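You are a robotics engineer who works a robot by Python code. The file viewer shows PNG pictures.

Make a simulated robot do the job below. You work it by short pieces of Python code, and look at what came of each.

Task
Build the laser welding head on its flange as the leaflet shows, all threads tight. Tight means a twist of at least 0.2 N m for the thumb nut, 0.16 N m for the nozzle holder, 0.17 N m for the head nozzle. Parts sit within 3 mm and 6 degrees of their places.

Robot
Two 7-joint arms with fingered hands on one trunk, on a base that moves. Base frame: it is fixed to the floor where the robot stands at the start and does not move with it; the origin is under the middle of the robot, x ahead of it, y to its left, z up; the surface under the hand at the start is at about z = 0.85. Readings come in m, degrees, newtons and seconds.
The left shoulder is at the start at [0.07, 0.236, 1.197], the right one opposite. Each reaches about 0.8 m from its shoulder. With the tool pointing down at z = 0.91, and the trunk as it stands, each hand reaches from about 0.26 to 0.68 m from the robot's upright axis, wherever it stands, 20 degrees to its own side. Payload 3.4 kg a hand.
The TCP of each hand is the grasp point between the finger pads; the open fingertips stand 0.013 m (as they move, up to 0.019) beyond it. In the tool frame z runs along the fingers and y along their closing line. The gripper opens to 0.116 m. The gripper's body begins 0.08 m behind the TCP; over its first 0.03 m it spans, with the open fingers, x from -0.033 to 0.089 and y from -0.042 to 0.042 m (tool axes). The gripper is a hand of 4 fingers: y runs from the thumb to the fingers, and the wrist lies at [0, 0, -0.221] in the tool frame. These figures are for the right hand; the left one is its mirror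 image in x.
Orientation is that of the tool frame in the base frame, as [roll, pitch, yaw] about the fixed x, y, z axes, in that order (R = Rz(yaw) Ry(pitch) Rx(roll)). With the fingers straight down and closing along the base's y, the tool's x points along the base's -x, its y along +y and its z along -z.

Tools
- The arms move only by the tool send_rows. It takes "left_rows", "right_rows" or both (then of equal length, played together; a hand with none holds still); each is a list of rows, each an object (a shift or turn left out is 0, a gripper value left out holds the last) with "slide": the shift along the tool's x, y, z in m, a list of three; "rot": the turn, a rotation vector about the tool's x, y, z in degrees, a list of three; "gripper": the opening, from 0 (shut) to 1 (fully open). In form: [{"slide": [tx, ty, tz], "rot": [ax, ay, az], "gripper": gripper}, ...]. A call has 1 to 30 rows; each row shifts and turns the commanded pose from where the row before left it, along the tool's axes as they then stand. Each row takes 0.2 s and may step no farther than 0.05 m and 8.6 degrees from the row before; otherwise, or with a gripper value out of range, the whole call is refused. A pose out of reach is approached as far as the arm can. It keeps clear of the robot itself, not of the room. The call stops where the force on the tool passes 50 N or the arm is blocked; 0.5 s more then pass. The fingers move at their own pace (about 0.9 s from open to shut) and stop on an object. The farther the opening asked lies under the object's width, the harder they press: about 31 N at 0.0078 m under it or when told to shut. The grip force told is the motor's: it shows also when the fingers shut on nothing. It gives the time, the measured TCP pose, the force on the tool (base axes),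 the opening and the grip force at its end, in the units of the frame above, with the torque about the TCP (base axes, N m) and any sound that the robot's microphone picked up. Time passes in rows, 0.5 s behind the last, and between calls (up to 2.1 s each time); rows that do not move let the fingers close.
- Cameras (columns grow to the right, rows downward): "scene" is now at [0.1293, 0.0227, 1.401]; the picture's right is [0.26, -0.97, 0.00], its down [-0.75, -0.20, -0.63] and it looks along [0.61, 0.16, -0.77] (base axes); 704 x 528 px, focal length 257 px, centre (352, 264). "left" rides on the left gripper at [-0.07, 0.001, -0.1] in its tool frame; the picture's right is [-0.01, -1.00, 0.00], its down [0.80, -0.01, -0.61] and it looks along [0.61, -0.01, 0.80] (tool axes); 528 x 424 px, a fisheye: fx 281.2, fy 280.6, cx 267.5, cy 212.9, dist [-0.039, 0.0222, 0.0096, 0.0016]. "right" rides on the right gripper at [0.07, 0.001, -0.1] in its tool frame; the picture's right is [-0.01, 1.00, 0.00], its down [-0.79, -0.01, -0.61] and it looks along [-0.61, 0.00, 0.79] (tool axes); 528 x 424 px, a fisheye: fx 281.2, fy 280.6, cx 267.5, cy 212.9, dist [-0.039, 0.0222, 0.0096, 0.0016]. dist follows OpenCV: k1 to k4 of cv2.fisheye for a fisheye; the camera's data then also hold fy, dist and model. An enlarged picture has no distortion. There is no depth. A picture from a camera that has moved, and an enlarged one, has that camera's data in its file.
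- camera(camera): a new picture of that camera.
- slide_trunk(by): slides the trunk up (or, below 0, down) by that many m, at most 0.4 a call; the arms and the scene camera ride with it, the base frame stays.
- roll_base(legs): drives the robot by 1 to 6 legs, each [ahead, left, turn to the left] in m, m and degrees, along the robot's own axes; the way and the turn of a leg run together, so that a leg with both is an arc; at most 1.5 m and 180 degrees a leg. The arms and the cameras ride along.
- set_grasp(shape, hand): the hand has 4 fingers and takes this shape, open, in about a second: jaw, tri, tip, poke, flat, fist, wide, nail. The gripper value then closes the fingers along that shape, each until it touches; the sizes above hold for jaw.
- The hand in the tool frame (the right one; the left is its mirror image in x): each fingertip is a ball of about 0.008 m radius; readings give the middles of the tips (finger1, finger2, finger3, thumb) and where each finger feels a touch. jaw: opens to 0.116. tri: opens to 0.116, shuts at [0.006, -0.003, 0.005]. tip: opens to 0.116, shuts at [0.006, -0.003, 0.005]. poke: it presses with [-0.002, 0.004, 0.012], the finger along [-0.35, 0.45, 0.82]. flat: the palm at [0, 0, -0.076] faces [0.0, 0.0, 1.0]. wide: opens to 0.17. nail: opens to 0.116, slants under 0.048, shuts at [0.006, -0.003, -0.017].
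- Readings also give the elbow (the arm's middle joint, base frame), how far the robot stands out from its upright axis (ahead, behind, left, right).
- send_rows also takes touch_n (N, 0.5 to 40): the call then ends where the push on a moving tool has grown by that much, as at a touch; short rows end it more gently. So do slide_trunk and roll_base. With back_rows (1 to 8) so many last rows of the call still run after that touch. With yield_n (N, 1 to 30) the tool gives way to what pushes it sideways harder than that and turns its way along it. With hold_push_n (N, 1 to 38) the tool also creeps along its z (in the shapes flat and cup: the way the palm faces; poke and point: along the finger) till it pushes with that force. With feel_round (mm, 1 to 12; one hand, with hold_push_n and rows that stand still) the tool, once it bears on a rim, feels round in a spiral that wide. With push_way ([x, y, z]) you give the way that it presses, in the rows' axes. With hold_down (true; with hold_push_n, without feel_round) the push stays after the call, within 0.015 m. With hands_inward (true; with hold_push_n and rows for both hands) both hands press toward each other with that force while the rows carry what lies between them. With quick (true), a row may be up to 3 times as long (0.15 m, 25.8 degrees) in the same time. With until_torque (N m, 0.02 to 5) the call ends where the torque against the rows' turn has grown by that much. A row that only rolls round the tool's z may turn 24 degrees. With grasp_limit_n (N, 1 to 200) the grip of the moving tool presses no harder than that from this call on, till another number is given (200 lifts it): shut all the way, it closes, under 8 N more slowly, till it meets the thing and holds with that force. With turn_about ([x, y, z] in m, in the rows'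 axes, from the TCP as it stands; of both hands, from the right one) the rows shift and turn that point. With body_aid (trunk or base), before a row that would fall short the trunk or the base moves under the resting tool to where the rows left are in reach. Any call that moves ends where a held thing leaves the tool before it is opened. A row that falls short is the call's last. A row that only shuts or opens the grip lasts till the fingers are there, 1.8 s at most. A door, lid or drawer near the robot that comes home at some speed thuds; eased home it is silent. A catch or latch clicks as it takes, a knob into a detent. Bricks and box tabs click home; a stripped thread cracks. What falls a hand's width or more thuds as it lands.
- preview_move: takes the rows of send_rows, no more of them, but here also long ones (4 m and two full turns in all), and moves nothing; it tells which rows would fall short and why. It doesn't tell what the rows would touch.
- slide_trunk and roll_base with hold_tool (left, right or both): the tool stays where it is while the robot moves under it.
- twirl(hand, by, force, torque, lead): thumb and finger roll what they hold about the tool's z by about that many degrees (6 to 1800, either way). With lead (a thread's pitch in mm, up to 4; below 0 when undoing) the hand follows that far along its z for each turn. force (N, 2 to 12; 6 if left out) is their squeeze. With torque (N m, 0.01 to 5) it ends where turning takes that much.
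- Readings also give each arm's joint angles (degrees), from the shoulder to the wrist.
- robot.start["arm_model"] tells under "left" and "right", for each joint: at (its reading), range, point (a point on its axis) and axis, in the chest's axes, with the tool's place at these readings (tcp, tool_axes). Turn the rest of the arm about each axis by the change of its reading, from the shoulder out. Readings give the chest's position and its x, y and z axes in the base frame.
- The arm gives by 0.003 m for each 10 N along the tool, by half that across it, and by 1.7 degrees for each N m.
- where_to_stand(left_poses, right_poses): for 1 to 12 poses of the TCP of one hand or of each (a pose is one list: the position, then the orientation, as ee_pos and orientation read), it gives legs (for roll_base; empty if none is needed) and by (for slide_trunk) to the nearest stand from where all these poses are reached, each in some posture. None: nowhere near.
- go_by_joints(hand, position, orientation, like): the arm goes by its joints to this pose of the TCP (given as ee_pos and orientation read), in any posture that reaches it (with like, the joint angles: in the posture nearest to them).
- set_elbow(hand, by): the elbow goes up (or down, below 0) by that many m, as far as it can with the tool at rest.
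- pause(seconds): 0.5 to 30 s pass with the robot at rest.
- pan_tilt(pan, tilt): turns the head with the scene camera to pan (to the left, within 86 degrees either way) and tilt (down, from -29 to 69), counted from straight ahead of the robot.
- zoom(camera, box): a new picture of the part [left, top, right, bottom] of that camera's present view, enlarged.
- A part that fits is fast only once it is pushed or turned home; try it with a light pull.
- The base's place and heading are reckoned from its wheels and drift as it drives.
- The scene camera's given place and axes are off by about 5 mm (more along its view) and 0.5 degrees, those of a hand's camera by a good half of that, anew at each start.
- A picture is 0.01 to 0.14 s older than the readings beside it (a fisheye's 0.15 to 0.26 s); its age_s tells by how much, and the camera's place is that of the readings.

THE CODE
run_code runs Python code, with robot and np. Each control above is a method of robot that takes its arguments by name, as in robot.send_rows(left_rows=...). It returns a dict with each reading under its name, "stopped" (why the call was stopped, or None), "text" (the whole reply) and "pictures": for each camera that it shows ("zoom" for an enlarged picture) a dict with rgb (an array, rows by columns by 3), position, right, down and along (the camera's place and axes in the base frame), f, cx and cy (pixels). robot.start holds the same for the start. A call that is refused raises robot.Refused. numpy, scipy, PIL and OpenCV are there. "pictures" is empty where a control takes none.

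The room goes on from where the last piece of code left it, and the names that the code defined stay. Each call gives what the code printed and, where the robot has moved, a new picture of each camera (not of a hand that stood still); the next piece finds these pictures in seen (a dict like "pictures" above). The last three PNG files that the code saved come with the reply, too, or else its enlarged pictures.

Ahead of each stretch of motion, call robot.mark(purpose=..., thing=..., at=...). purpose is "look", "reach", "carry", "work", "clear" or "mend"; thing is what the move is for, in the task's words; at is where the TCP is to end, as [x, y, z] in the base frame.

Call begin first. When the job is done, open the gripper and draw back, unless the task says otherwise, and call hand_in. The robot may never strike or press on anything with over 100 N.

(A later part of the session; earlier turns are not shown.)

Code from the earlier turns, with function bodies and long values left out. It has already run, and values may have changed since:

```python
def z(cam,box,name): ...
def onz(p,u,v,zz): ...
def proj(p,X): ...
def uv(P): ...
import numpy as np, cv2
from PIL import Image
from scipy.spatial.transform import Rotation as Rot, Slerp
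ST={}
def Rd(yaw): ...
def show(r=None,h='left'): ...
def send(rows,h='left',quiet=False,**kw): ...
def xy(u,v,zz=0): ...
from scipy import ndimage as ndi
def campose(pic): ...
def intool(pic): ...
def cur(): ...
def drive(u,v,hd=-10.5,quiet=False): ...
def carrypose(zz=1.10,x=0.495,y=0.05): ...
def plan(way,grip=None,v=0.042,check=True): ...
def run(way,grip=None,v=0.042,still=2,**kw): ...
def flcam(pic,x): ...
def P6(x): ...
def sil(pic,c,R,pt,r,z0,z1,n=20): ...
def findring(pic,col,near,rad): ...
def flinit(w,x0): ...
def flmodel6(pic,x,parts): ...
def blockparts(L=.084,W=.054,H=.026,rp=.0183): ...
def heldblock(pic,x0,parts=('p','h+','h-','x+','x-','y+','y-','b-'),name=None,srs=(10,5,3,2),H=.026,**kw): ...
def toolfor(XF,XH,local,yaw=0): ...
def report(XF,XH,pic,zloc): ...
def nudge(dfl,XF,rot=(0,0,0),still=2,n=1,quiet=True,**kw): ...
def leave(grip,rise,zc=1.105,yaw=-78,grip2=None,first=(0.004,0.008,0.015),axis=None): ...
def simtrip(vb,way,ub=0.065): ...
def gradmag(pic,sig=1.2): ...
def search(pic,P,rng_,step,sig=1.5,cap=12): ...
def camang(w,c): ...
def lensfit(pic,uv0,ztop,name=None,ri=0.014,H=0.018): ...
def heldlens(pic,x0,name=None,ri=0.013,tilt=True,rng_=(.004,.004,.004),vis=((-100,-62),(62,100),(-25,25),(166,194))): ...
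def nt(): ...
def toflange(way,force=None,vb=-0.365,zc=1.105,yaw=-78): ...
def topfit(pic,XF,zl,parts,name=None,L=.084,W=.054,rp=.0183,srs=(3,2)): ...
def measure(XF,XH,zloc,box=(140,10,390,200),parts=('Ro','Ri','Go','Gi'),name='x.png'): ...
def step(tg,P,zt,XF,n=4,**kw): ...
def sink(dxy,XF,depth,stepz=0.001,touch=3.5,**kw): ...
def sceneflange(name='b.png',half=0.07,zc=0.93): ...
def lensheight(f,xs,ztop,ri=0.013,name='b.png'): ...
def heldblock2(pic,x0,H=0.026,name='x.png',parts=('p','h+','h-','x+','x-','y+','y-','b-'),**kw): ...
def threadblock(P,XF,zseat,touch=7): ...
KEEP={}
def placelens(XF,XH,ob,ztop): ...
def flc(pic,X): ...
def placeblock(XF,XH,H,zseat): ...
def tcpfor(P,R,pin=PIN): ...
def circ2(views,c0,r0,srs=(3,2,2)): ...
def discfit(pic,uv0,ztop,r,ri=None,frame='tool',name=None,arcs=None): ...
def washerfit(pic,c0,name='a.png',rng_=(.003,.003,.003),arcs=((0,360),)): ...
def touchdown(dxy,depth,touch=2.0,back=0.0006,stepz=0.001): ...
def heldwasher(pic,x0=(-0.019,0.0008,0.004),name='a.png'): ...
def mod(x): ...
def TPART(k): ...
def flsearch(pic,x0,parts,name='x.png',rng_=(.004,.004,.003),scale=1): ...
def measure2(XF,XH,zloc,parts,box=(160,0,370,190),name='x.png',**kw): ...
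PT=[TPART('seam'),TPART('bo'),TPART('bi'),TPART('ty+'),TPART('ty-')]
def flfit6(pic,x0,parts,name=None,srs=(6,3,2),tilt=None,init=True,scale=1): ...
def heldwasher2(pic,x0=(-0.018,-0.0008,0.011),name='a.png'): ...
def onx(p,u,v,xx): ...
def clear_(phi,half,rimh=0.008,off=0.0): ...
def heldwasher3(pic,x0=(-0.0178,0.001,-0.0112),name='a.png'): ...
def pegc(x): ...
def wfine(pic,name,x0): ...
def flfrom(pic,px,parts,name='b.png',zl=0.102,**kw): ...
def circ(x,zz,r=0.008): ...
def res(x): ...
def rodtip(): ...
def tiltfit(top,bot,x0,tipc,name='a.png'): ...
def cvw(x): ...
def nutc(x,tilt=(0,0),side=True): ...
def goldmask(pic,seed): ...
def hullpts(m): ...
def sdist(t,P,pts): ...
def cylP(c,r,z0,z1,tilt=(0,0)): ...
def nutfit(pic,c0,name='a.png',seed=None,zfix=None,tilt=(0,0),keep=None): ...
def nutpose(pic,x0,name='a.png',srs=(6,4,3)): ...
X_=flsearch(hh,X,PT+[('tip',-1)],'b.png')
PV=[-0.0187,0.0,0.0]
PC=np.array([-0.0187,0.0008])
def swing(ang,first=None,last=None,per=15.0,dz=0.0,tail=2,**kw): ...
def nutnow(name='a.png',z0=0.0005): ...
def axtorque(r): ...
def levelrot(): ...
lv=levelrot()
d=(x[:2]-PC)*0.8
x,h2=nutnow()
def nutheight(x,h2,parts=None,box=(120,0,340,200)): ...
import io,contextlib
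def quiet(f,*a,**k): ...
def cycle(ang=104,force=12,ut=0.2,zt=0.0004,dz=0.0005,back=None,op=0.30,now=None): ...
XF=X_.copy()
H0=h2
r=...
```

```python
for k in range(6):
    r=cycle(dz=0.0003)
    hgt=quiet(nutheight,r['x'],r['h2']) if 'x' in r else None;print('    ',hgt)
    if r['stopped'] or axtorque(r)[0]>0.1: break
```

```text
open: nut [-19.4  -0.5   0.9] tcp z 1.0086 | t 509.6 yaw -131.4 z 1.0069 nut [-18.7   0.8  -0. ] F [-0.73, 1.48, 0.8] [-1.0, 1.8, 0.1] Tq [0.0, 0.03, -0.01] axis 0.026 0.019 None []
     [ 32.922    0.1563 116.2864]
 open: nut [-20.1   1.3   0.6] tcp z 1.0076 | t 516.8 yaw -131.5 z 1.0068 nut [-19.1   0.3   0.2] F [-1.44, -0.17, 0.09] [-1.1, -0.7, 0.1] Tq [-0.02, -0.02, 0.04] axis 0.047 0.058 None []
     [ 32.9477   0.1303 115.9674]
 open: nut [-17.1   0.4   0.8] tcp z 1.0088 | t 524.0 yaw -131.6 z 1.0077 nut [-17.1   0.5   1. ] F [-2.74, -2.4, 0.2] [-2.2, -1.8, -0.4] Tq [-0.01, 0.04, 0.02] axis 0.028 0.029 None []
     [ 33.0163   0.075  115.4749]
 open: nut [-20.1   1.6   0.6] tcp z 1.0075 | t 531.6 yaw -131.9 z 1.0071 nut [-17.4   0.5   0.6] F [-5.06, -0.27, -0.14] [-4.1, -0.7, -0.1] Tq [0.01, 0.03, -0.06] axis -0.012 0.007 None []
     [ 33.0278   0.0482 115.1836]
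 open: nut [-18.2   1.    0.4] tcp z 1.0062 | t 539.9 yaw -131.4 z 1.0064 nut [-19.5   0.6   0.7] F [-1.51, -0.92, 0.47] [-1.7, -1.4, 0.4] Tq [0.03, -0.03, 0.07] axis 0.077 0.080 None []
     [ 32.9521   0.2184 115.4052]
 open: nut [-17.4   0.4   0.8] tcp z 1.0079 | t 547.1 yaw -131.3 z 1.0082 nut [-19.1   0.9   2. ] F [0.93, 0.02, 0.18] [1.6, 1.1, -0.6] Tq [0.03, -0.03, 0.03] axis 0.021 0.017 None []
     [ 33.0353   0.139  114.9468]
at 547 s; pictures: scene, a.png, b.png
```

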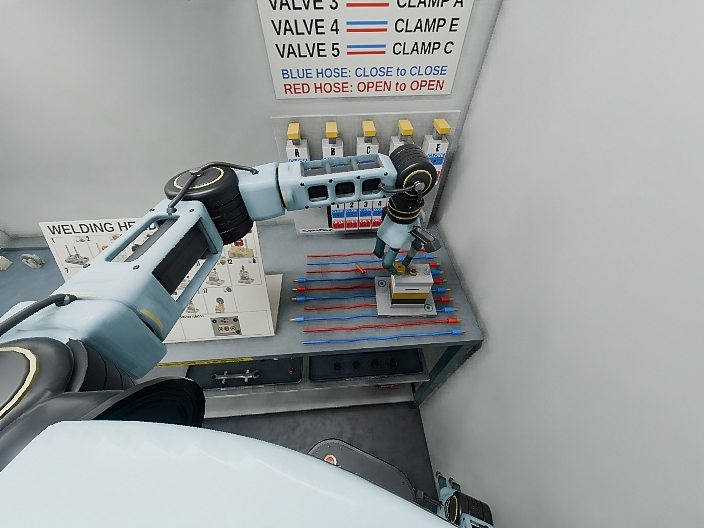

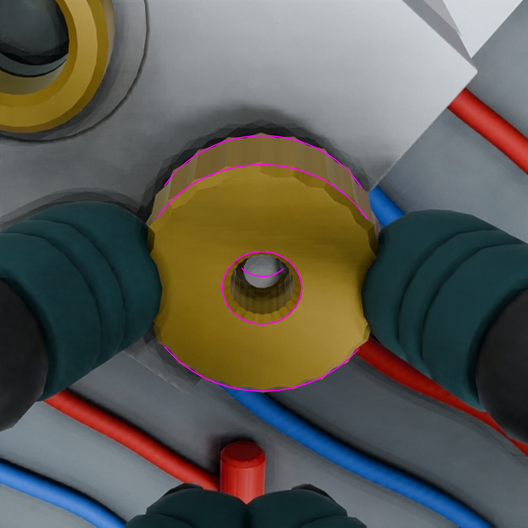

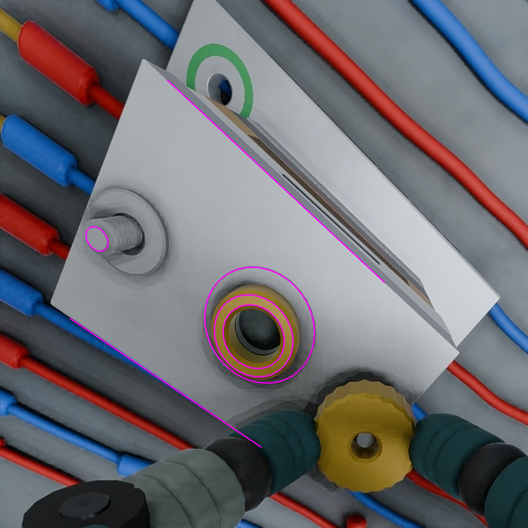

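```python
for k in range(8):
    r=cycle(dz=0.0003,zt=0.0)
    hgt=quiet(nutheight,r['x'],r['h2']) if 'x' in r else None;print('    ',hgt)
    if r['stopped'] or axtorque(r)[0]>0.11: break
```

```text
open: nut [-21.   -0.8   0.7] tcp z 1.0062 | t 554.5 yaw -131.5 z 1.0061 nut [-17.7   0.3   0. ] F [-0.65, 0.97, -0.03] [-0.6, -0.1, 0.2] Tq [0.04, 0.0, 0.0] axis 0.007 0.021 None []
     [ 32.9722   0.1692 114.7735]
 open: nut [-17.6   1.    2. ] tcp z 1.0065 | t 561.7 yaw -131.6 z 1.0040 nut [-18.2   0.3  -0.4] F [-0.55, 0.76, 0.46] [0.0, 0.2, 0.4] Tq [0.03, -0.02, 0.02] axis 0.022 0.037 None []
     [ 32.9335   0.1396 114.6599]
 open: nut [-18.9   1.2   0.3] tcp z 1.0053 | t 569.0 yaw -131.7 z 1.0051 nut [-18.8   0.5  -0.2] F [-2.5, 2.79, -0.21] [-1.8, 2.3, -0.1] Tq [0.05, -0.02, -0.02] axis 0.034 0.050 None []
     [ 32.9001   0.2419 114.5691]
 open: nut [-19.6   1.2   0.8] tcp z 1.0061 | t 576.5 yaw -131.8 z 1.0054 nut [-18.    0.6   0. ] F [-4.4, -1.52, 0.0] [-4.5, -0.9, 0.1] Tq [0.0, 0.0, -0.02] axis 0.032 0.022 None []
     [ 32.9325   0.1686 114.1183]
 open: nut [-18.2  -0.6  -1.5] tcp z 1.0035 | t 584.3 yaw -131.6 z 1.0044 nut [-18.2   0.2   1.1] F [-3.2, 0.12, -0.12] [-3.3, 0.7, -0.2] Tq [0.06, -0.05, -0.03] axis 0.025 0.016 None []
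     [ 32.9478   0.1896 113.9085]
 open: nut [-18.4   2.    1.6] tcp z 1.0061 | t 591.7 yaw -131.5 z 1.0050 nut [-18.5   0.5   0.2] F [-2.38, 0.11, -0.07] [-2.9, 0.8, -0.2] Tq [0.01, 0.01, -0.02] axis 0.031 0.015 None []
     [ 32.8883   0.247  114.0029]
 open: nut [-17.6   0.7   0.3] tcp z 1.0052 | t 598.9 yaw -131.3 z 1.0037 nut [-19.3   0.4  -0.1] F [2.67, 1.11, -1.18] [3.6, 1.7, -1.1] Tq [0.05, 0.01, 0.09] axis 0.060 0.066 None []
     [ 32.9404   0.1547 113.6731]
 open: nut [-19.1   1.9   0.4] tcp z 1.0039 | t 607.1 yaw -131.6 z 1.0037 nut [-21.7   0.5   0.1] F [0.69, 3.62, 0.73] [0.5, 3.7, 0.5] Tq [-0.03, 0.02, 0.03] axis 0.069 0.065 None []
     [ 33.0126   0.1955 113.5856]
at 607 s; pictures: scene, left, a.png, b.png
```

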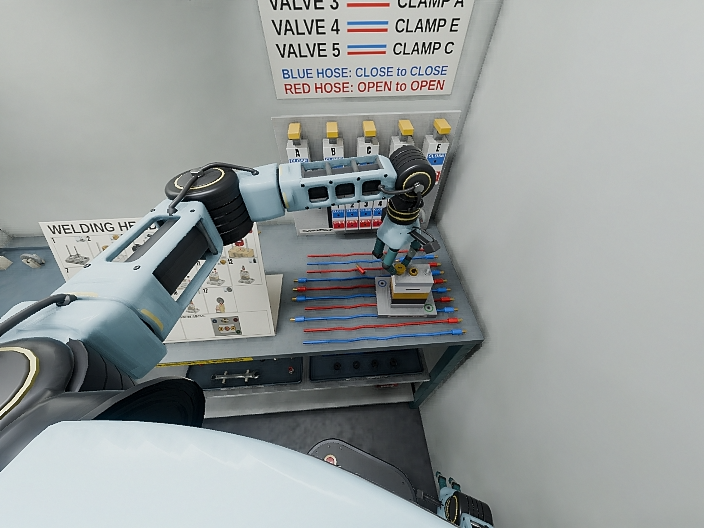

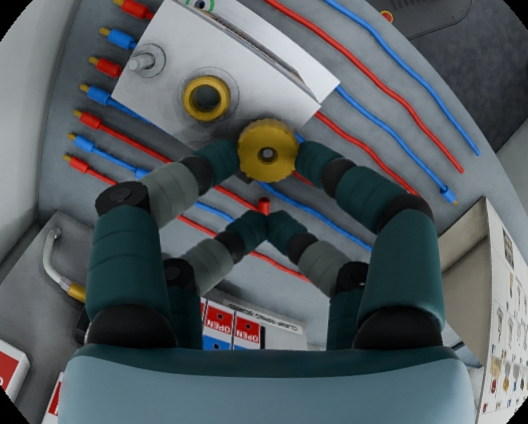

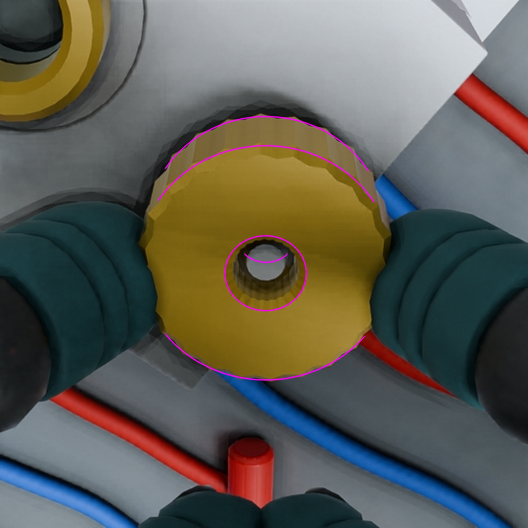

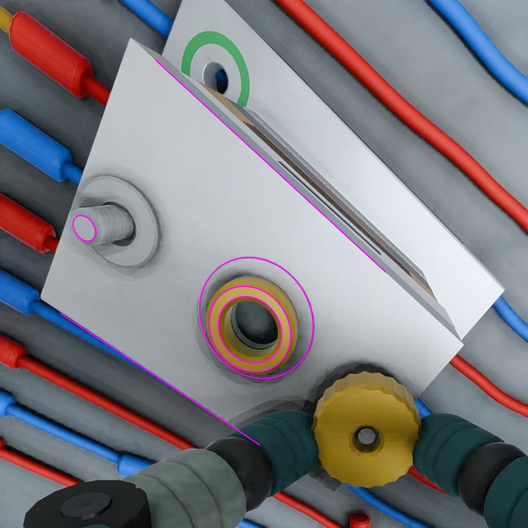

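```python
def flnow(parts=None,box=(120,0,340,200)):
    hh=z('left',list(box),'b.png');return quiet(flsearch,hh,XF,parts or PT+[('tip',-1)],'b.png',rng_=(.003,.003,.002))
print(flnow(),XF)
for k in range(5):
    r=cycle(dz=0.0002,zt=0.0003)
    hgt=quiet(nutheight,r['x'],r['h2']) if 'x' in r else None;print('    ',hgt,flnow())
    if r['stopped'] or axtorque(r)[0]>0.11: break
```

```text
[  0.6598  -0.4063   0.89   100.5897   0.       0.    ] [  0.6605  -0.4069   0.8904 100.5559   0.       0.    ]
 open: nut [-19.9   0.8  -0.1] tcp z 1.0037 | t 615.5 yaw -131.5 z 1.0042 nut [-16.5   0.4   0.3] F [-7.27, -2.13, -0.23] [-7.2, -1.9, 0.7] Tq [0.02, 0.03, 0.06] axis 0.137 0.135 None []
     [ 32.9496   0.1048 113.5008] [  0.6598  -0.4062   0.8896 100.6013   0.       0.    ]
at 616 s; pictures: scene, left, a.png, b.png
```

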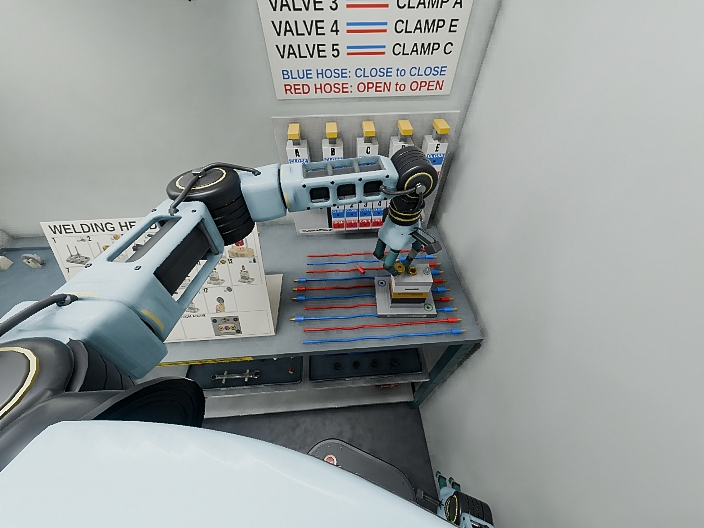

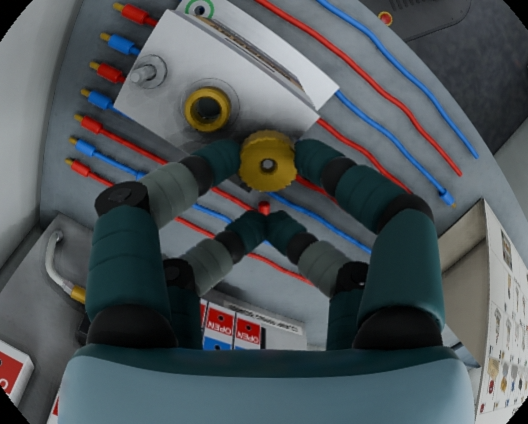

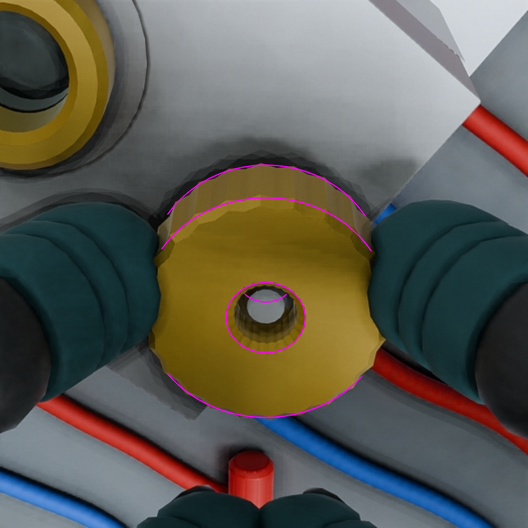

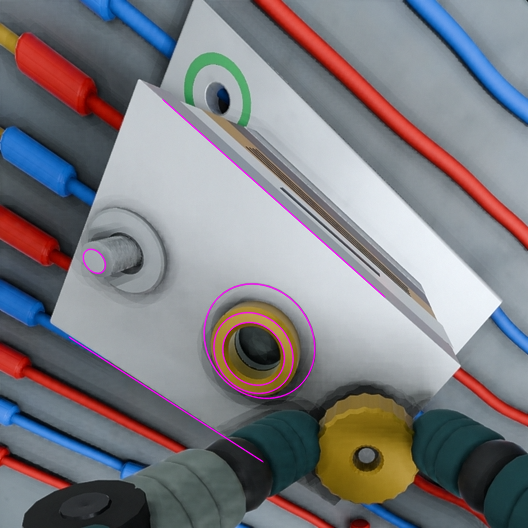

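```python
r=swing(-70,first=[{'gripper':0.30}],per=16,quick=True,quiet=True)
x,h2=quiet(nutnow);print(x);d=(x[:2]-PC)*0.75
r=send([{'slide':[d[0],d[1],0]},{'gripper':0.0},{},{},{}],turn_about=PV,grasp_limit_n=26,quiet=True);print(r['left_fingertips'],r['left_mean force'],r['left_wrist_torque'],axtorque(r))
x,hS=quiet(nutnow);print(x);y0=r['left_orientation'][2]
r=send([{'rot':[0,0,2.0]}]*20+[{},{}],turn_about=PV,until_torque=0.24);print(axtorque(r),r['left_fingertips'],'turned',y0-r['left_orientation'][2])
x,h2=quiet(nutnow);print(x)
Image.fromarray(np.concatenate([hS['rgb'],h2['rgb']],1)).save('c.png')
```

```text
[-0.0177 -0.0009 -0.0001 -0.0097 -0.0094]
[[-0.0186, 0.0212, 0.0044], [0.0192, 0.0073, 0.0043], [0.0197, -0.0071, 0.0042], [-0.0175, -0.0202, 0.004]] [0.12, 0.08, 0.48] [-0.03, -0.01, 0.02] (np.float64(0.02506872020444398), np.float64(0.01731453478571818))
[-0.0192  0.0007  0.0003 -0.0224 -0.0166]
t 628.4 stop None | p [ 0.6571 -0.3555  1.0036] yaw -100.80 z [-0.0011  0.0038 -1.    ] F [-2.8, 1.0, -0.6] T [0.0, -0.01, 0.2] gap 0.0167 gf 25.9
   q [82.6, 25.9, -84.1, 86.6, -96.9, 92.3, -119.9] elb [0.531, -0.0783, 1.2181] base [0.148, -0.3432, -10.7] chest z 1.2496
   > left_mean force: [-1.88, 0.42, -0.11]
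   > left_touch: [[-0.0189, 0.0127, 0.0042], -, -, [-0.0186, -0.0127, 0.002]]
   > right_mean force: [0.16, 0.13, 0.18]
   > left joints allow a turn about the tool's z of: [50.0, -300.0]
(np.float64(0.2549362563383948), np.float64(0.23600476407669374)) [[-0.0187, 0.0172, 0.0046], [0.0192, 0.005, 0.0022], [0.0193, -0.0056, 0.0027], [-0.0192, -0.0175, 0.0031]] turned 39.2
[-0.0183  0.0009  0.0001 -0.0033 -0.0161]
at 628 s; pictures: scene, left, a.png, c.png
```

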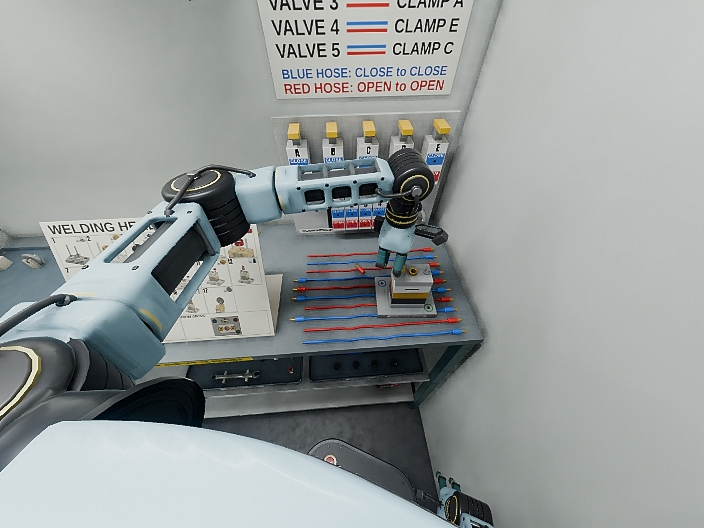

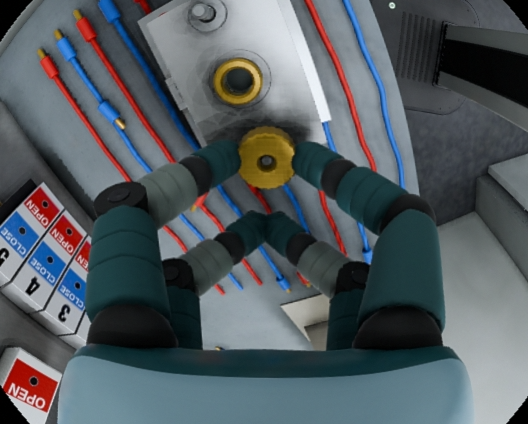

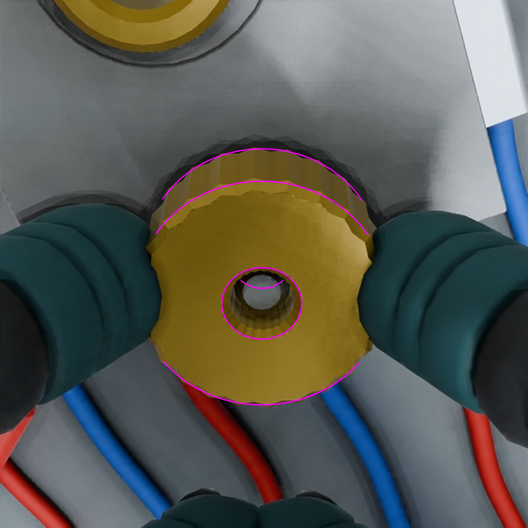

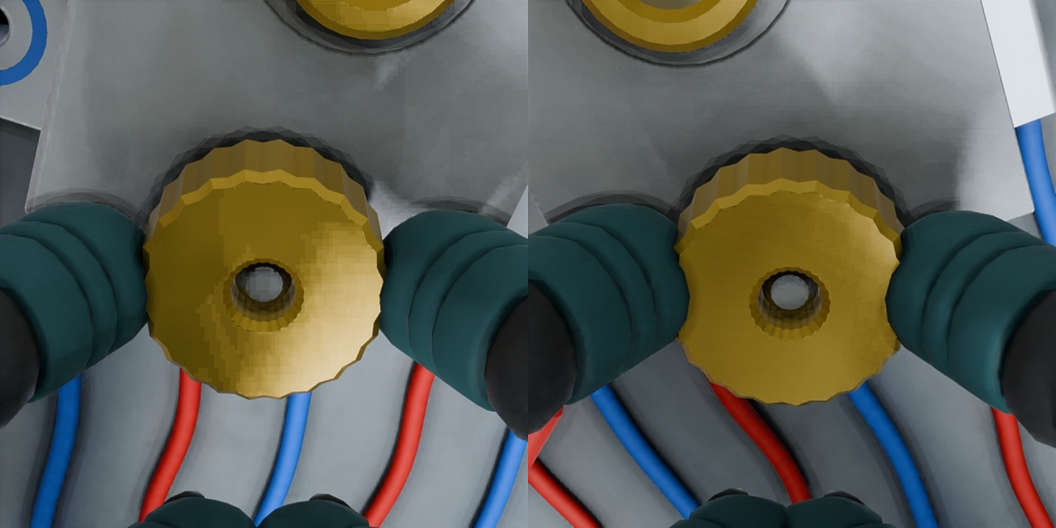

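```python
def knurl(pic,x,n=24):
    t=intool(pic);a=np.radians(np.arange(120,240,0.5));out=[]
    m=goldmask(pic,proj(t,np.array([[x[0]-0.008,x[1],x[2]]]))[0]).astype(float)
    for aa in a:
        rr=np.linspace(0.0115,0.0138,40);P=np.stack([x[0]+rr*np.cos(aa),x[1]+rr*np.sin(aa),np.full(40,x[2]+0.0091)],1);q=proj(t,P)
        out.append(ndi.map_coordinates(m,[q[:,1]-.5,q[:,0]-.5],order=1).sum())
    out=np.array(out);out-=np.polyval(np.polyfit(a,out,2),a)
    best=max(range(18,31),key=lambda k:abs((out*np.exp(-1j*k*a)).sum()))
    return best,(-np.degrees(np.angle((out*np.exp(-1j*n*a)).sum()))/n)%(360/n)
print(knurl(h2,x))
for k in range(3):
    r=send([{'rot':[0,0,2.0]}]*2+[{},{},{}],turn_about=PV,grasp_limit_n=200,quiet=True)
    x,h2=quiet(nutnow)
    print('yaw %.1f'%r['left_orientation'][2],'axis %.3f %.3f'%axtorque(r),r['left_mean force'],r['left_wrist_torque'],'grip',r['left_gripper_force'],'knurl',knurl(h2,x),[l for l in r['text'].split('\n') if 'heard' in l])
    if axtorque(r)[1]>0.30: break
```

```text
(24, np.float64(10.996008285607626))
yaw 74.9 axis 0.228 0.235 [-1.92, 0.08, 0.04] [0.01, 0.03, 0.2] grip 31.0 knurl (24, np.float64(10.8311830195388)) []
yaw 71.0 axis 0.208 0.229 [-0.69, -2.1, 0.91] [-0.06, 0.03, 0.23] grip 31.3 knurl (24, np.float64(10.927714383862417)) []
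yaw 66.9 axis 0.268 0.284 [0.8, -0.3, 1.75] [-0.06, 0.04, 0.3] grip 31.5 knurl (24, np.float64(10.69179958357785)) []
at 633 s; pictures: scene, left, a.png
```

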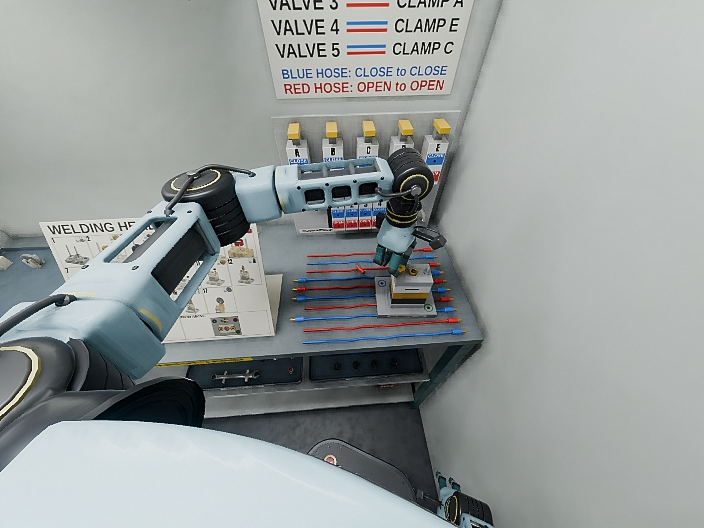

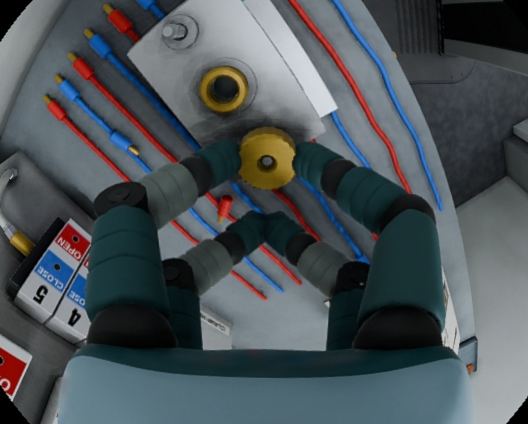

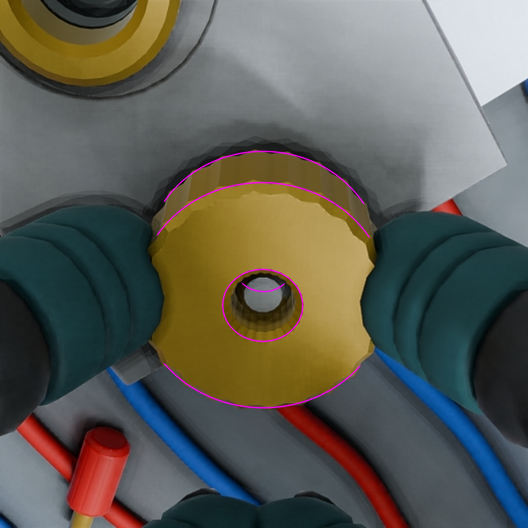

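```python
r=send([{'rot':[0,0,2.0]}]*3+[{},{},{}],turn_about=PV,quiet=True)
x,h2=quiet(nutnow)
print('yaw %.1f'%r['left_orientation'][2],'axis %.3f %.3f'%axtorque(r),r['left_mean force'],r['left_wrist_torque'],'grip',r['left_gripper_force'],'knurl',knurl(h2,x),[l for l in r['text'].split('\n') if 'heard' in l])
c=robot.camera(camera='left');print([k for k in c.keys()])
```

```text
yaw 61.1 axis 0.284 0.288 [-1.55, 1.41, 0.48] [0.05, 0.05, 0.25] grip 30.5 knurl (24, np.float64(10.088419831402842)) []
['stopped', 'text', 'taken', 'pictures']
at 635 s; pictures: scene, left, a.png
```

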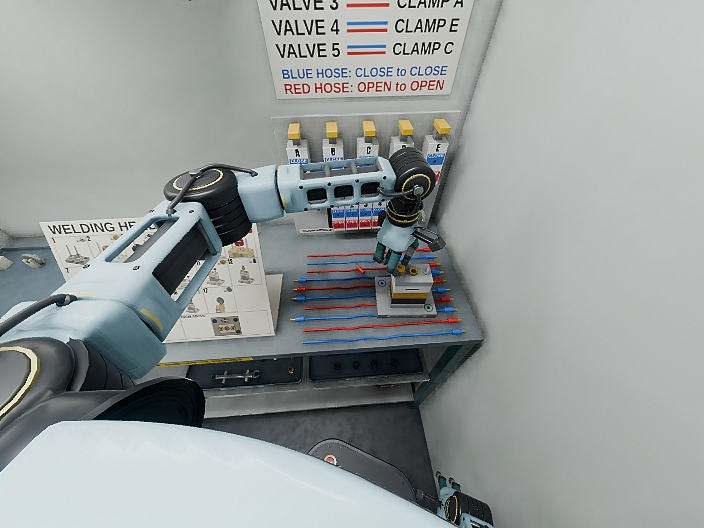

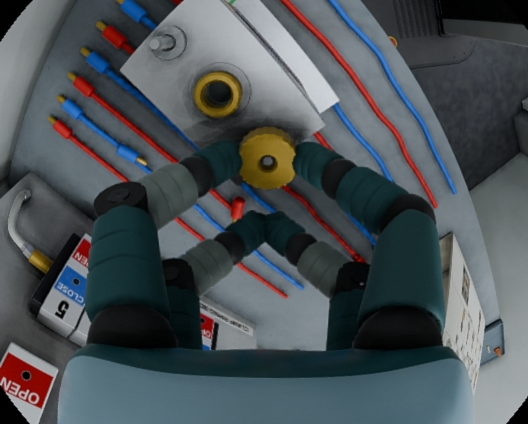

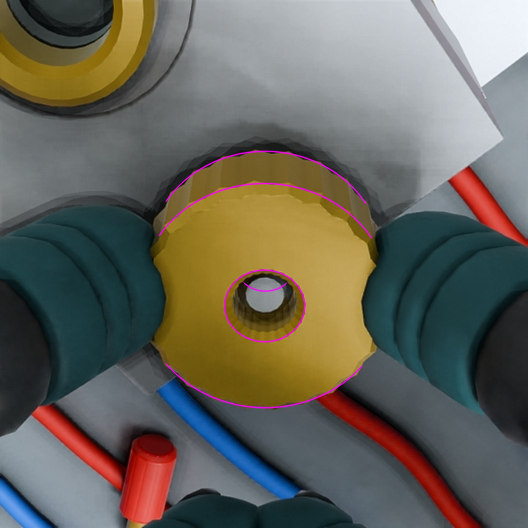

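```python
robot.mark(purpose='clear',thing='first thumb nut',at=carrypose(1.11,0.49,0.05).tolist())
r=send([{'gripper':0.33},{},{}],quiet=True,grasp_limit_n=12);x,h2=quiet(nutnow);print(knurl(h2,x),quiet(nutheight,x,h2),r['left_wrist_torque'])
p,R=cur()
r=run([(p+[0,0,.04],R),(carrypose(1.11,0.49,0.05),Rd(-60))],v=0.035)
h2=z('scene',[370,240,460,330],'b.png')
```

```text
(24, np.float64(8.563932972995637)) [ 32.9576   0.2528 113.4041] [0.0, 0.01, 0.0]
  q end [ 93.  20. -79.  85. -89. 102. -75.] q2max 25 q1min 83 q4max 85 q5min -97 q6max 102 q7 -139..-75 elbow vmax -0.219 err 0.0000 leaf 0.226
   11 every row is in reach
t 639.5 stop None | p [ 0.6387 -0.3844  1.1089] yaw -60.00 z [ 0.0015  0.0009 -1.    ] F [0.5, 0.0, -0.6] T [0.0, 0.0, -0.01] gap 0.0384 gf 0.0
   q [92.3, 20.3, -78.2, 84.7, -89.2, 102.8, -74.7] elb [0.5326, -0.1043, 1.2672] base [0.148, -0.3432, -10.7] chest z 1.2483
   > left_mean force: [0.17, 0.08, 0.03]
   > right_mean force: [0.18, 0.21, 0.39]
   > left joints allow a turn about the tool's z of: [90.0, -250.0]
   cam-pose [ 0.638  -0.3851  1.1115] yaw -60.01 z [ 0.0001 -0.0001 -1.    ]
at 640 s; pictures: scene, left, a.png, b.png
```

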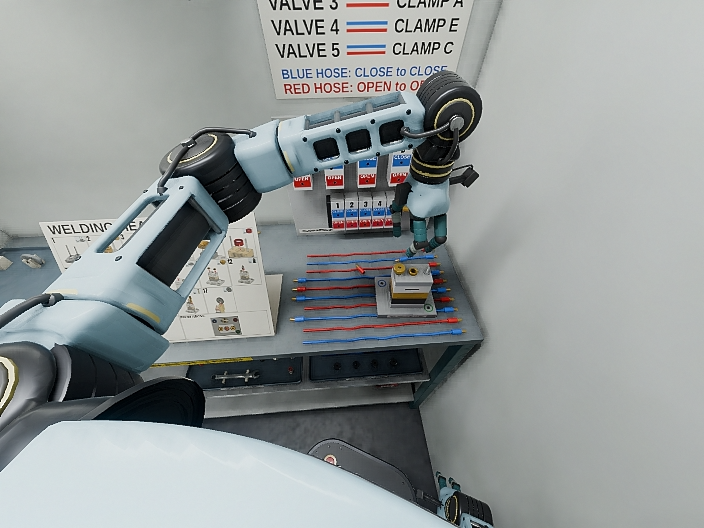

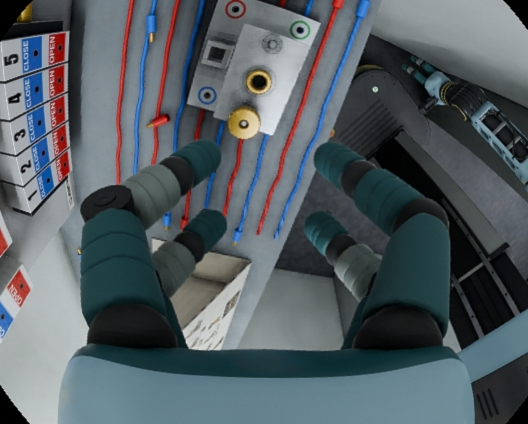

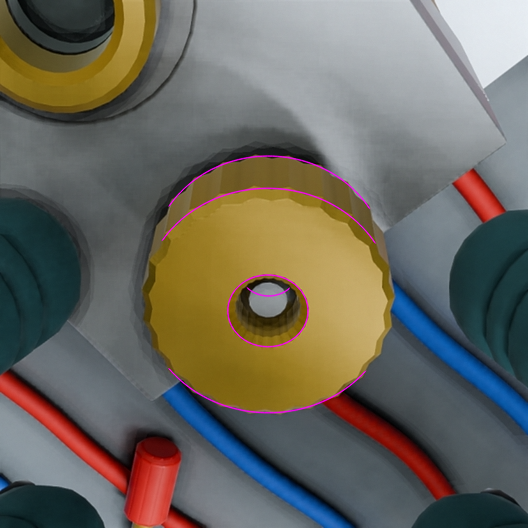

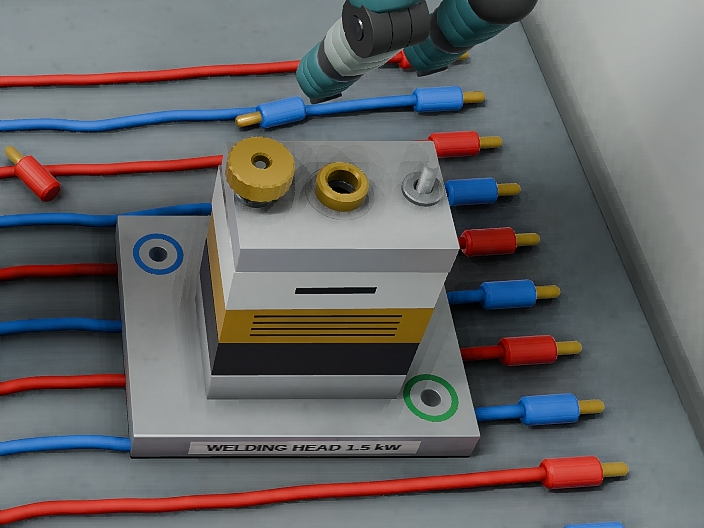

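```python
N2=xy(0.6236+0.003,0.306+0.002,0.8665);R=Rd(40);T=tcpfor(N2,R,np.array([-0.019,0.001,0.005]))
robot.mark(purpose='reach',thing='second thumb nut',at=T.tolist())
r=drive(0.06,0.03)
h2=z('scene',[210,255,270,310],'c.png');m=goldmask(h2,(0,0)) if False else None
im=h2['rgb'].astype(float);m=(im[...,0]-im[...,2])>50;lab,n=ndi.label(m);k=np.argmax(ndi.sum(m,lab,range(1,n+1)))+1;cy_,cx_=ndi.center_of_mass(ndi.binary_fill_holes(lab==k))
Us=uv(onz(h2,cx_,cy_,0.8665));print(Us)
way=[(xy(0.54,0.27,1.08),Rd(10)),(T+[0,0,.11],R),(T+[0,0,.036],R)]
rows,ok=plan(way)
```

```text
base [0.0623 0.025 ] -10.9 stop None t 642.1 []
[0.6313 0.3125 0.8665]
  q end [ 74.  93. -96. 101. -94.  68. -29.] q2max 105 q1min 74 q4max 126 q5min -94 q6max 103 q7 -72..-29 elbow vmax 0.463 err 0.0000 leaf 0.027
   18 every row is in reach
at 642 s; pictures: scene, right, left, c.png
```

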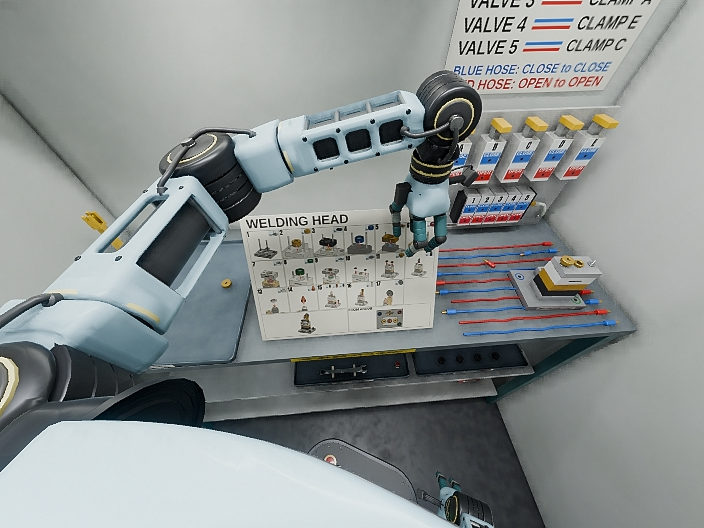

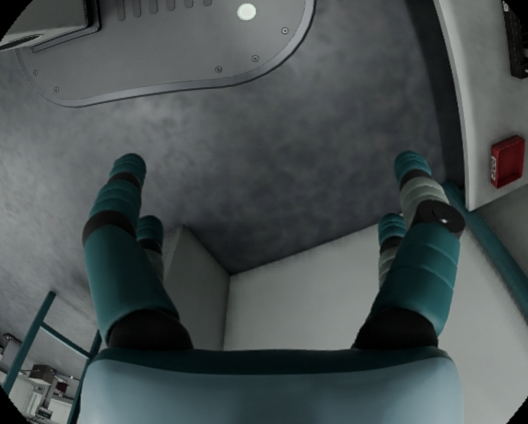

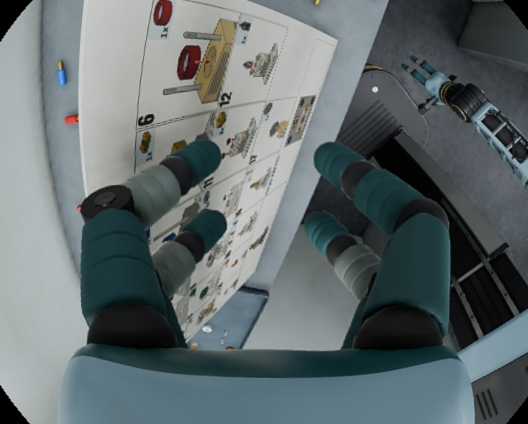

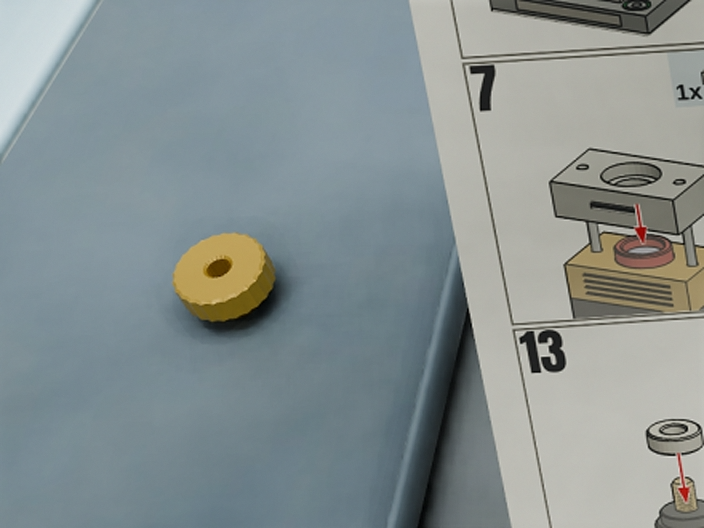

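```python
N2=xy(0.6333,0.3075,0.8665);T=tcpfor(N2,R,np.array([-0.019,0.001,0.005]))
r=run([(xy(0.54,0.27,1.08),Rd(10)),(T+[0,0,.11],R),(T+[0,0,.036],R)])
h=z('left',[215,75,325,185],'a.png');pc,Rc=campose(h);c0=Rc.T@(N2+[0,0,0.005]-pc);y=nutfit(h,c0)
pl=seen['left'] if False else robot.camera(camera='left')['pictures']['left'];KEEP['n2hover']=pl
```

```text
q end [ 74.  91. -95. 100. -93.  69. -30.] q2max 105 q1min 74 q4max 126 q5min -93 q6max 103 q7 -72..-30 elbow vmax 0.463 err 0.0000 leaf 0.027
   18 every row is in reach
t 647.1 stop None | p [0.5192 0.4488 0.9048] yaw 39.80 z [ 0.0007 -0.0063 -1.    ] F [-0.7, -0.4, 0.0] T [0.01, -0.02, 0.01] gap 0.0384 gf 0.1
   q [68.6, 90.9, -90.2, 99.7, -93.2, 68.5, -29.7] elb [0.2401, 0.5207, 1.2373] base [0.0536, 0.0404, -10.9] chest z 1.2488
   > left_mean force: [0.38, 0.02, -0.53]
   > right_mean force: [-0.17, -0.05, -0.05]
   > left joints allow a turn about the tool's z of: [140.0, -200.0]
   cam-pose [0.5193 0.447  0.9046] yaw 39.88 z [ 0.0003 -0.0038 -1.    ]
nut [-0.0162  0.004   0.0331] cost 2.9 39
at 647 s; pictures: scene, left, a.png
```

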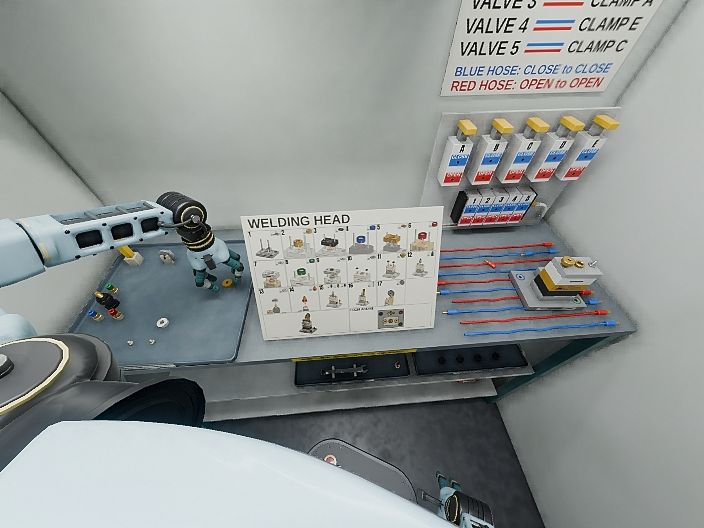

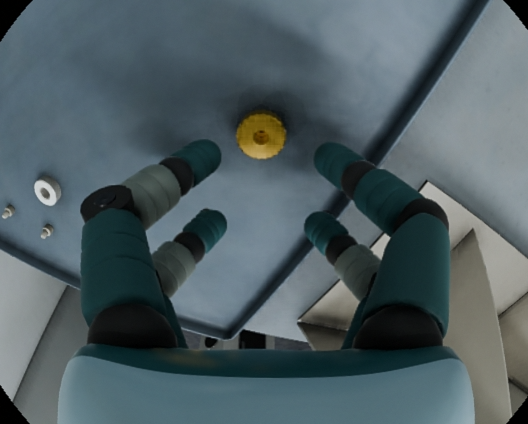

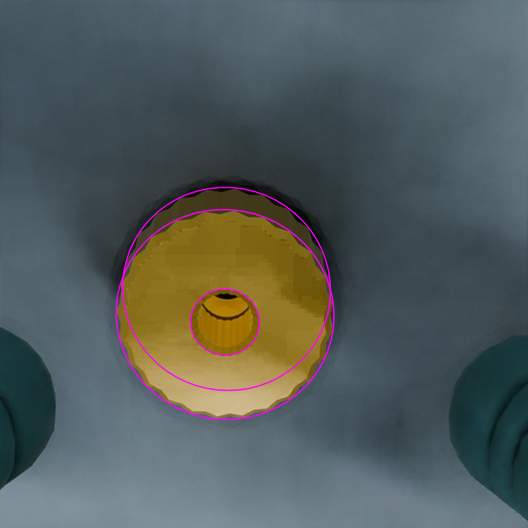

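```python
d=y-np.array([-0.019,0.0009,0.0005])
r=send([{'slide':[d[0]*.55,d[1]*.5,0.007]},{'slide':[d[0]*.35,d[1]*.3,0.010]},{'slide':[0,0,0.008]},{'slide':[0,0,d[2]-0.028]},{'slide':[0,0,0.003]},{},{}]);print(r.get('left_touch'))
h=z('left',[210,100,325,215],'a.png');y=nutfit(h,[-0.019,0.001,0.0005]);print(campose(h)[0])
if abs(y[0]+0.019)<0.003 and abs(y[1]-0.001)<0.003 and -0.002<y[2]<0.003:
    d=(y-np.array([-0.019,0.0009,0.0005]))*0.7
    r=send([{'slide':d.tolist()},{'gripper':0.0},{},{},{},{}],grasp_limit_n=12);print(r['left_fingertips'],r.get('left_touch'))
    h=z('left',[210,100,325,215],'a.png');x=nutpose(h,[-0.019,0.001,0.0005,0,0],'b.png')
```

```text
t 648.6 stop None | p [0.5168 0.4484 0.8726] yaw 39.80 z [ 0.0004 -0.0087 -1.    ] F [-0.9, 0.9, -0.3] T [0.0, 0.03, -0.01] gap 0.0384 gf 0.0
   q [65.4, 88.9, -92.3, 97.3, -93.9, 63.2, -29.7] elb [0.2509, 0.5142, 1.235] base [0.0536, 0.0404, -10.9] chest z 1.2488
   > left_mean force: [-0.14, 0.05, 0.04]
   > right_mean force: [-0.15, -0.09, 0.4]
   > left joints allow a turn about the tool's z of: [140.0, -200.0]
None
nut [-0.0187  0.0009  0.0016] cost 5.8 45
[0.5163 0.4487 0.8731]
t 650.9 stop None | p [0.5158 0.4487 0.8735] yaw 39.80 z [ 0.0004 -0.0087 -1.    ] F [0.2, -0.6, 0.2] T [0.0, 0.01, -0.02] gap 0.0154 gf 11.8
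   q [65.3, 88.8, -92.4, 97.4, -94.0, 63.1, -29.5] elb [0.2513, 0.5152, 1.2325] base [0.0536, 0.0404, -10.9] chest z 1.2488
   > left_mean force: [0.1, -0.09, -0.03]
   > left_touch: [[-0.0195, 0.0133, 0.004], -, -, [-0.0179, -0.0129, 0.0043]]
   > right_mean force: [-0.15, 0.06, 0.07]
   > left joints allow a turn about the tool's z of: [140.0, -200.0]
[[-0.019, 0.0178, 0.0041], [0.0194, 0.0066, 0.004], [0.0185, -0.0052, 0.0042], [-0.0185, -0.0178, 0.0036]] [[-0.0195, 0.0133, 0.004], None, None, [-0.0179, -0.0129, 0.0043]]
fit [-0.0193  0.001   0.0001  0.0109 -0.0067] n 225 of 220 inl 0.62 med 0.70 px
tilt deg [ 0.6247 -0.3861] bottom [-0.0194  0.0008  0.0176]
at 651 s; pictures: scene, left, a.png, b.png
```

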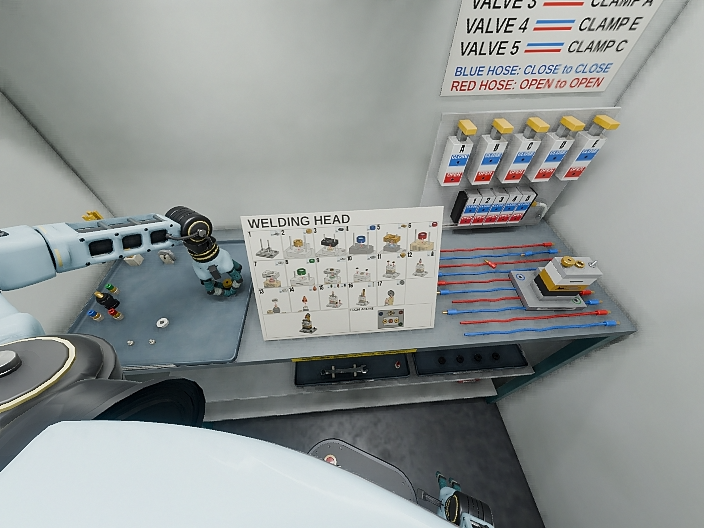

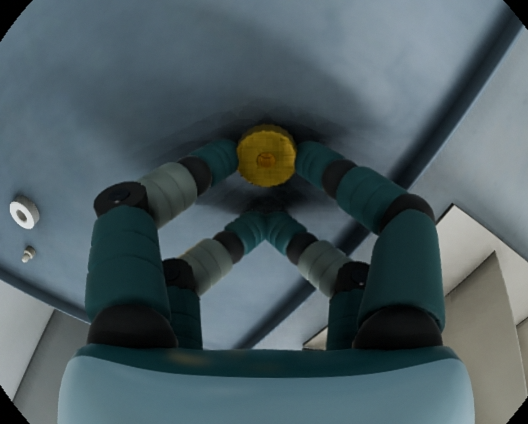

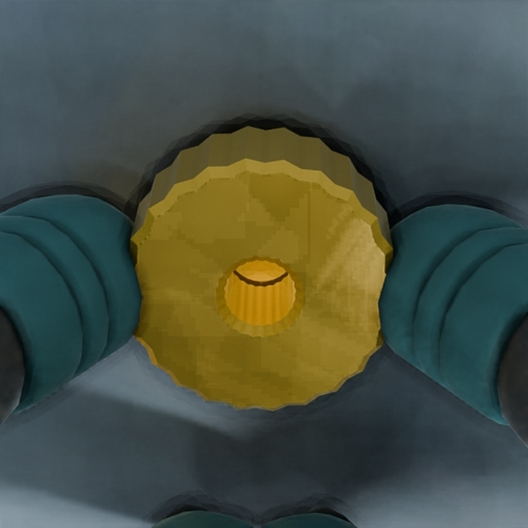

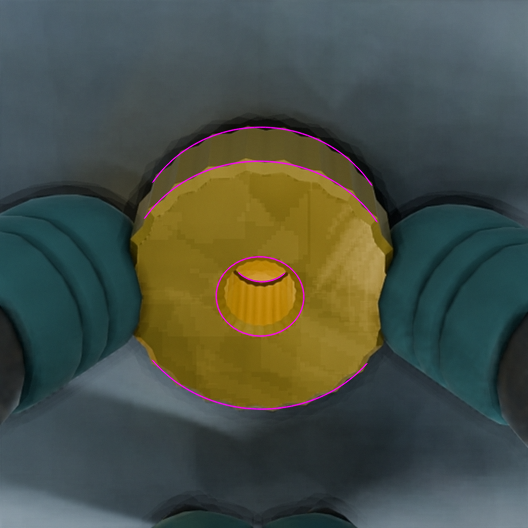

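```python
robot.mark(purpose='carry',thing='second thumb nut',at=(P6(XF)[0]+P6(XF)[1]@np.array([-0.045,-0.015,0.118])).tolist())
p,R=cur()
r=run([(p+[0,0,.035],R),(p+[-0.02,0,.12],Rd(55)),(xy(0.53,0.27,1.085),Rd(80)),(carrypose(1.11,0.49,0.05),Rd(140))],v=0.034,still=0)
if r and not r['stopped']:
    r=drive(0.06,-0.365);show(r)
print(ST['left_fingertips'],ST['left_touch'])
h=z('left',[210,100,325,215],'a.png');x=nutpose(h,x,'a.png')
```

```text
q end [ 93.  22. -80.  85. -88. 102. 125.] q2max 107 q1min 65 q4max 128 q5min -94 q6max 104 q7 -30..125 elbow vmax 0.468 err 0.0000 leaf 0.032
   22 every row is in reach
t 655.9 stop None | p [ 0.5469 -0.0041  1.1095] yaw 139.90 z [-0.0008  0.0098 -1.    ] F [0.5, 0.5, -0.4] T [-0.02, -0.01, 0.01] gap 0.0149 gf 12.3
   q [92.8, 21.1, -79.4, 85.2, -88.5, 102.2, 125.6] elb [0.4428, 0.2756, 1.2704] base [0.0536, 0.0404, -10.9] chest z 1.2507
   > left_touch: [[-0.0189, 0.0139, 0.0039], -, -, [-0.0186, -0.0127, 0.0036]]
   > left joints allow a turn about the tool's z of: [290.0, -50.0]
   cam-pose [ 0.547  -0.0052  1.1089] yaw 139.99 z [-0.0008  0.0092 -1.    ]
base [ 0.057  -0.3659] -11.7 stop None t 658.8 []
t 658.8 stop None | p [ 0.641  -0.3854  1.1101] yaw 139.30 z [ 0.0017  0.01   -0.9999] F [-0.7, -0.6, -1.0] T [-0.02, 0.04, 0.0] gap 0.0139 gf 11.5
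   q [92.8, 21.1, -79.4, 85.3, -88.6, 102.2, 125.8] elb [0.5406, -0.1031, 1.2702] base [0.1498, -0.3387, -11.7] chest z 1.2502
   > left_touch: [[-0.0196, 0.0122, 0.0034], -, -, [-0.0182, -0.0131, 0.005]]
[[-0.0191, 0.0176, 0.0044], [0.0194, 0.0066, 0.004], [0.0185, -0.0052, 0.0042], [-0.0184, -0.0178, 0.004]] [[-0.0196, 0.0122, 0.0034], None, None, [-0.0182, -0.0131, 0.005]]
fit [-0.0193  0.0008 -0.0001  0.0121 -0.0087] n 224 of 220 inl 0.64 med 0.70 px
tilt deg [ 0.6916 -0.4995] bottom [-0.0195  0.0006  0.0174]
at 659 s; pictures: scene, right, left, a.png
```

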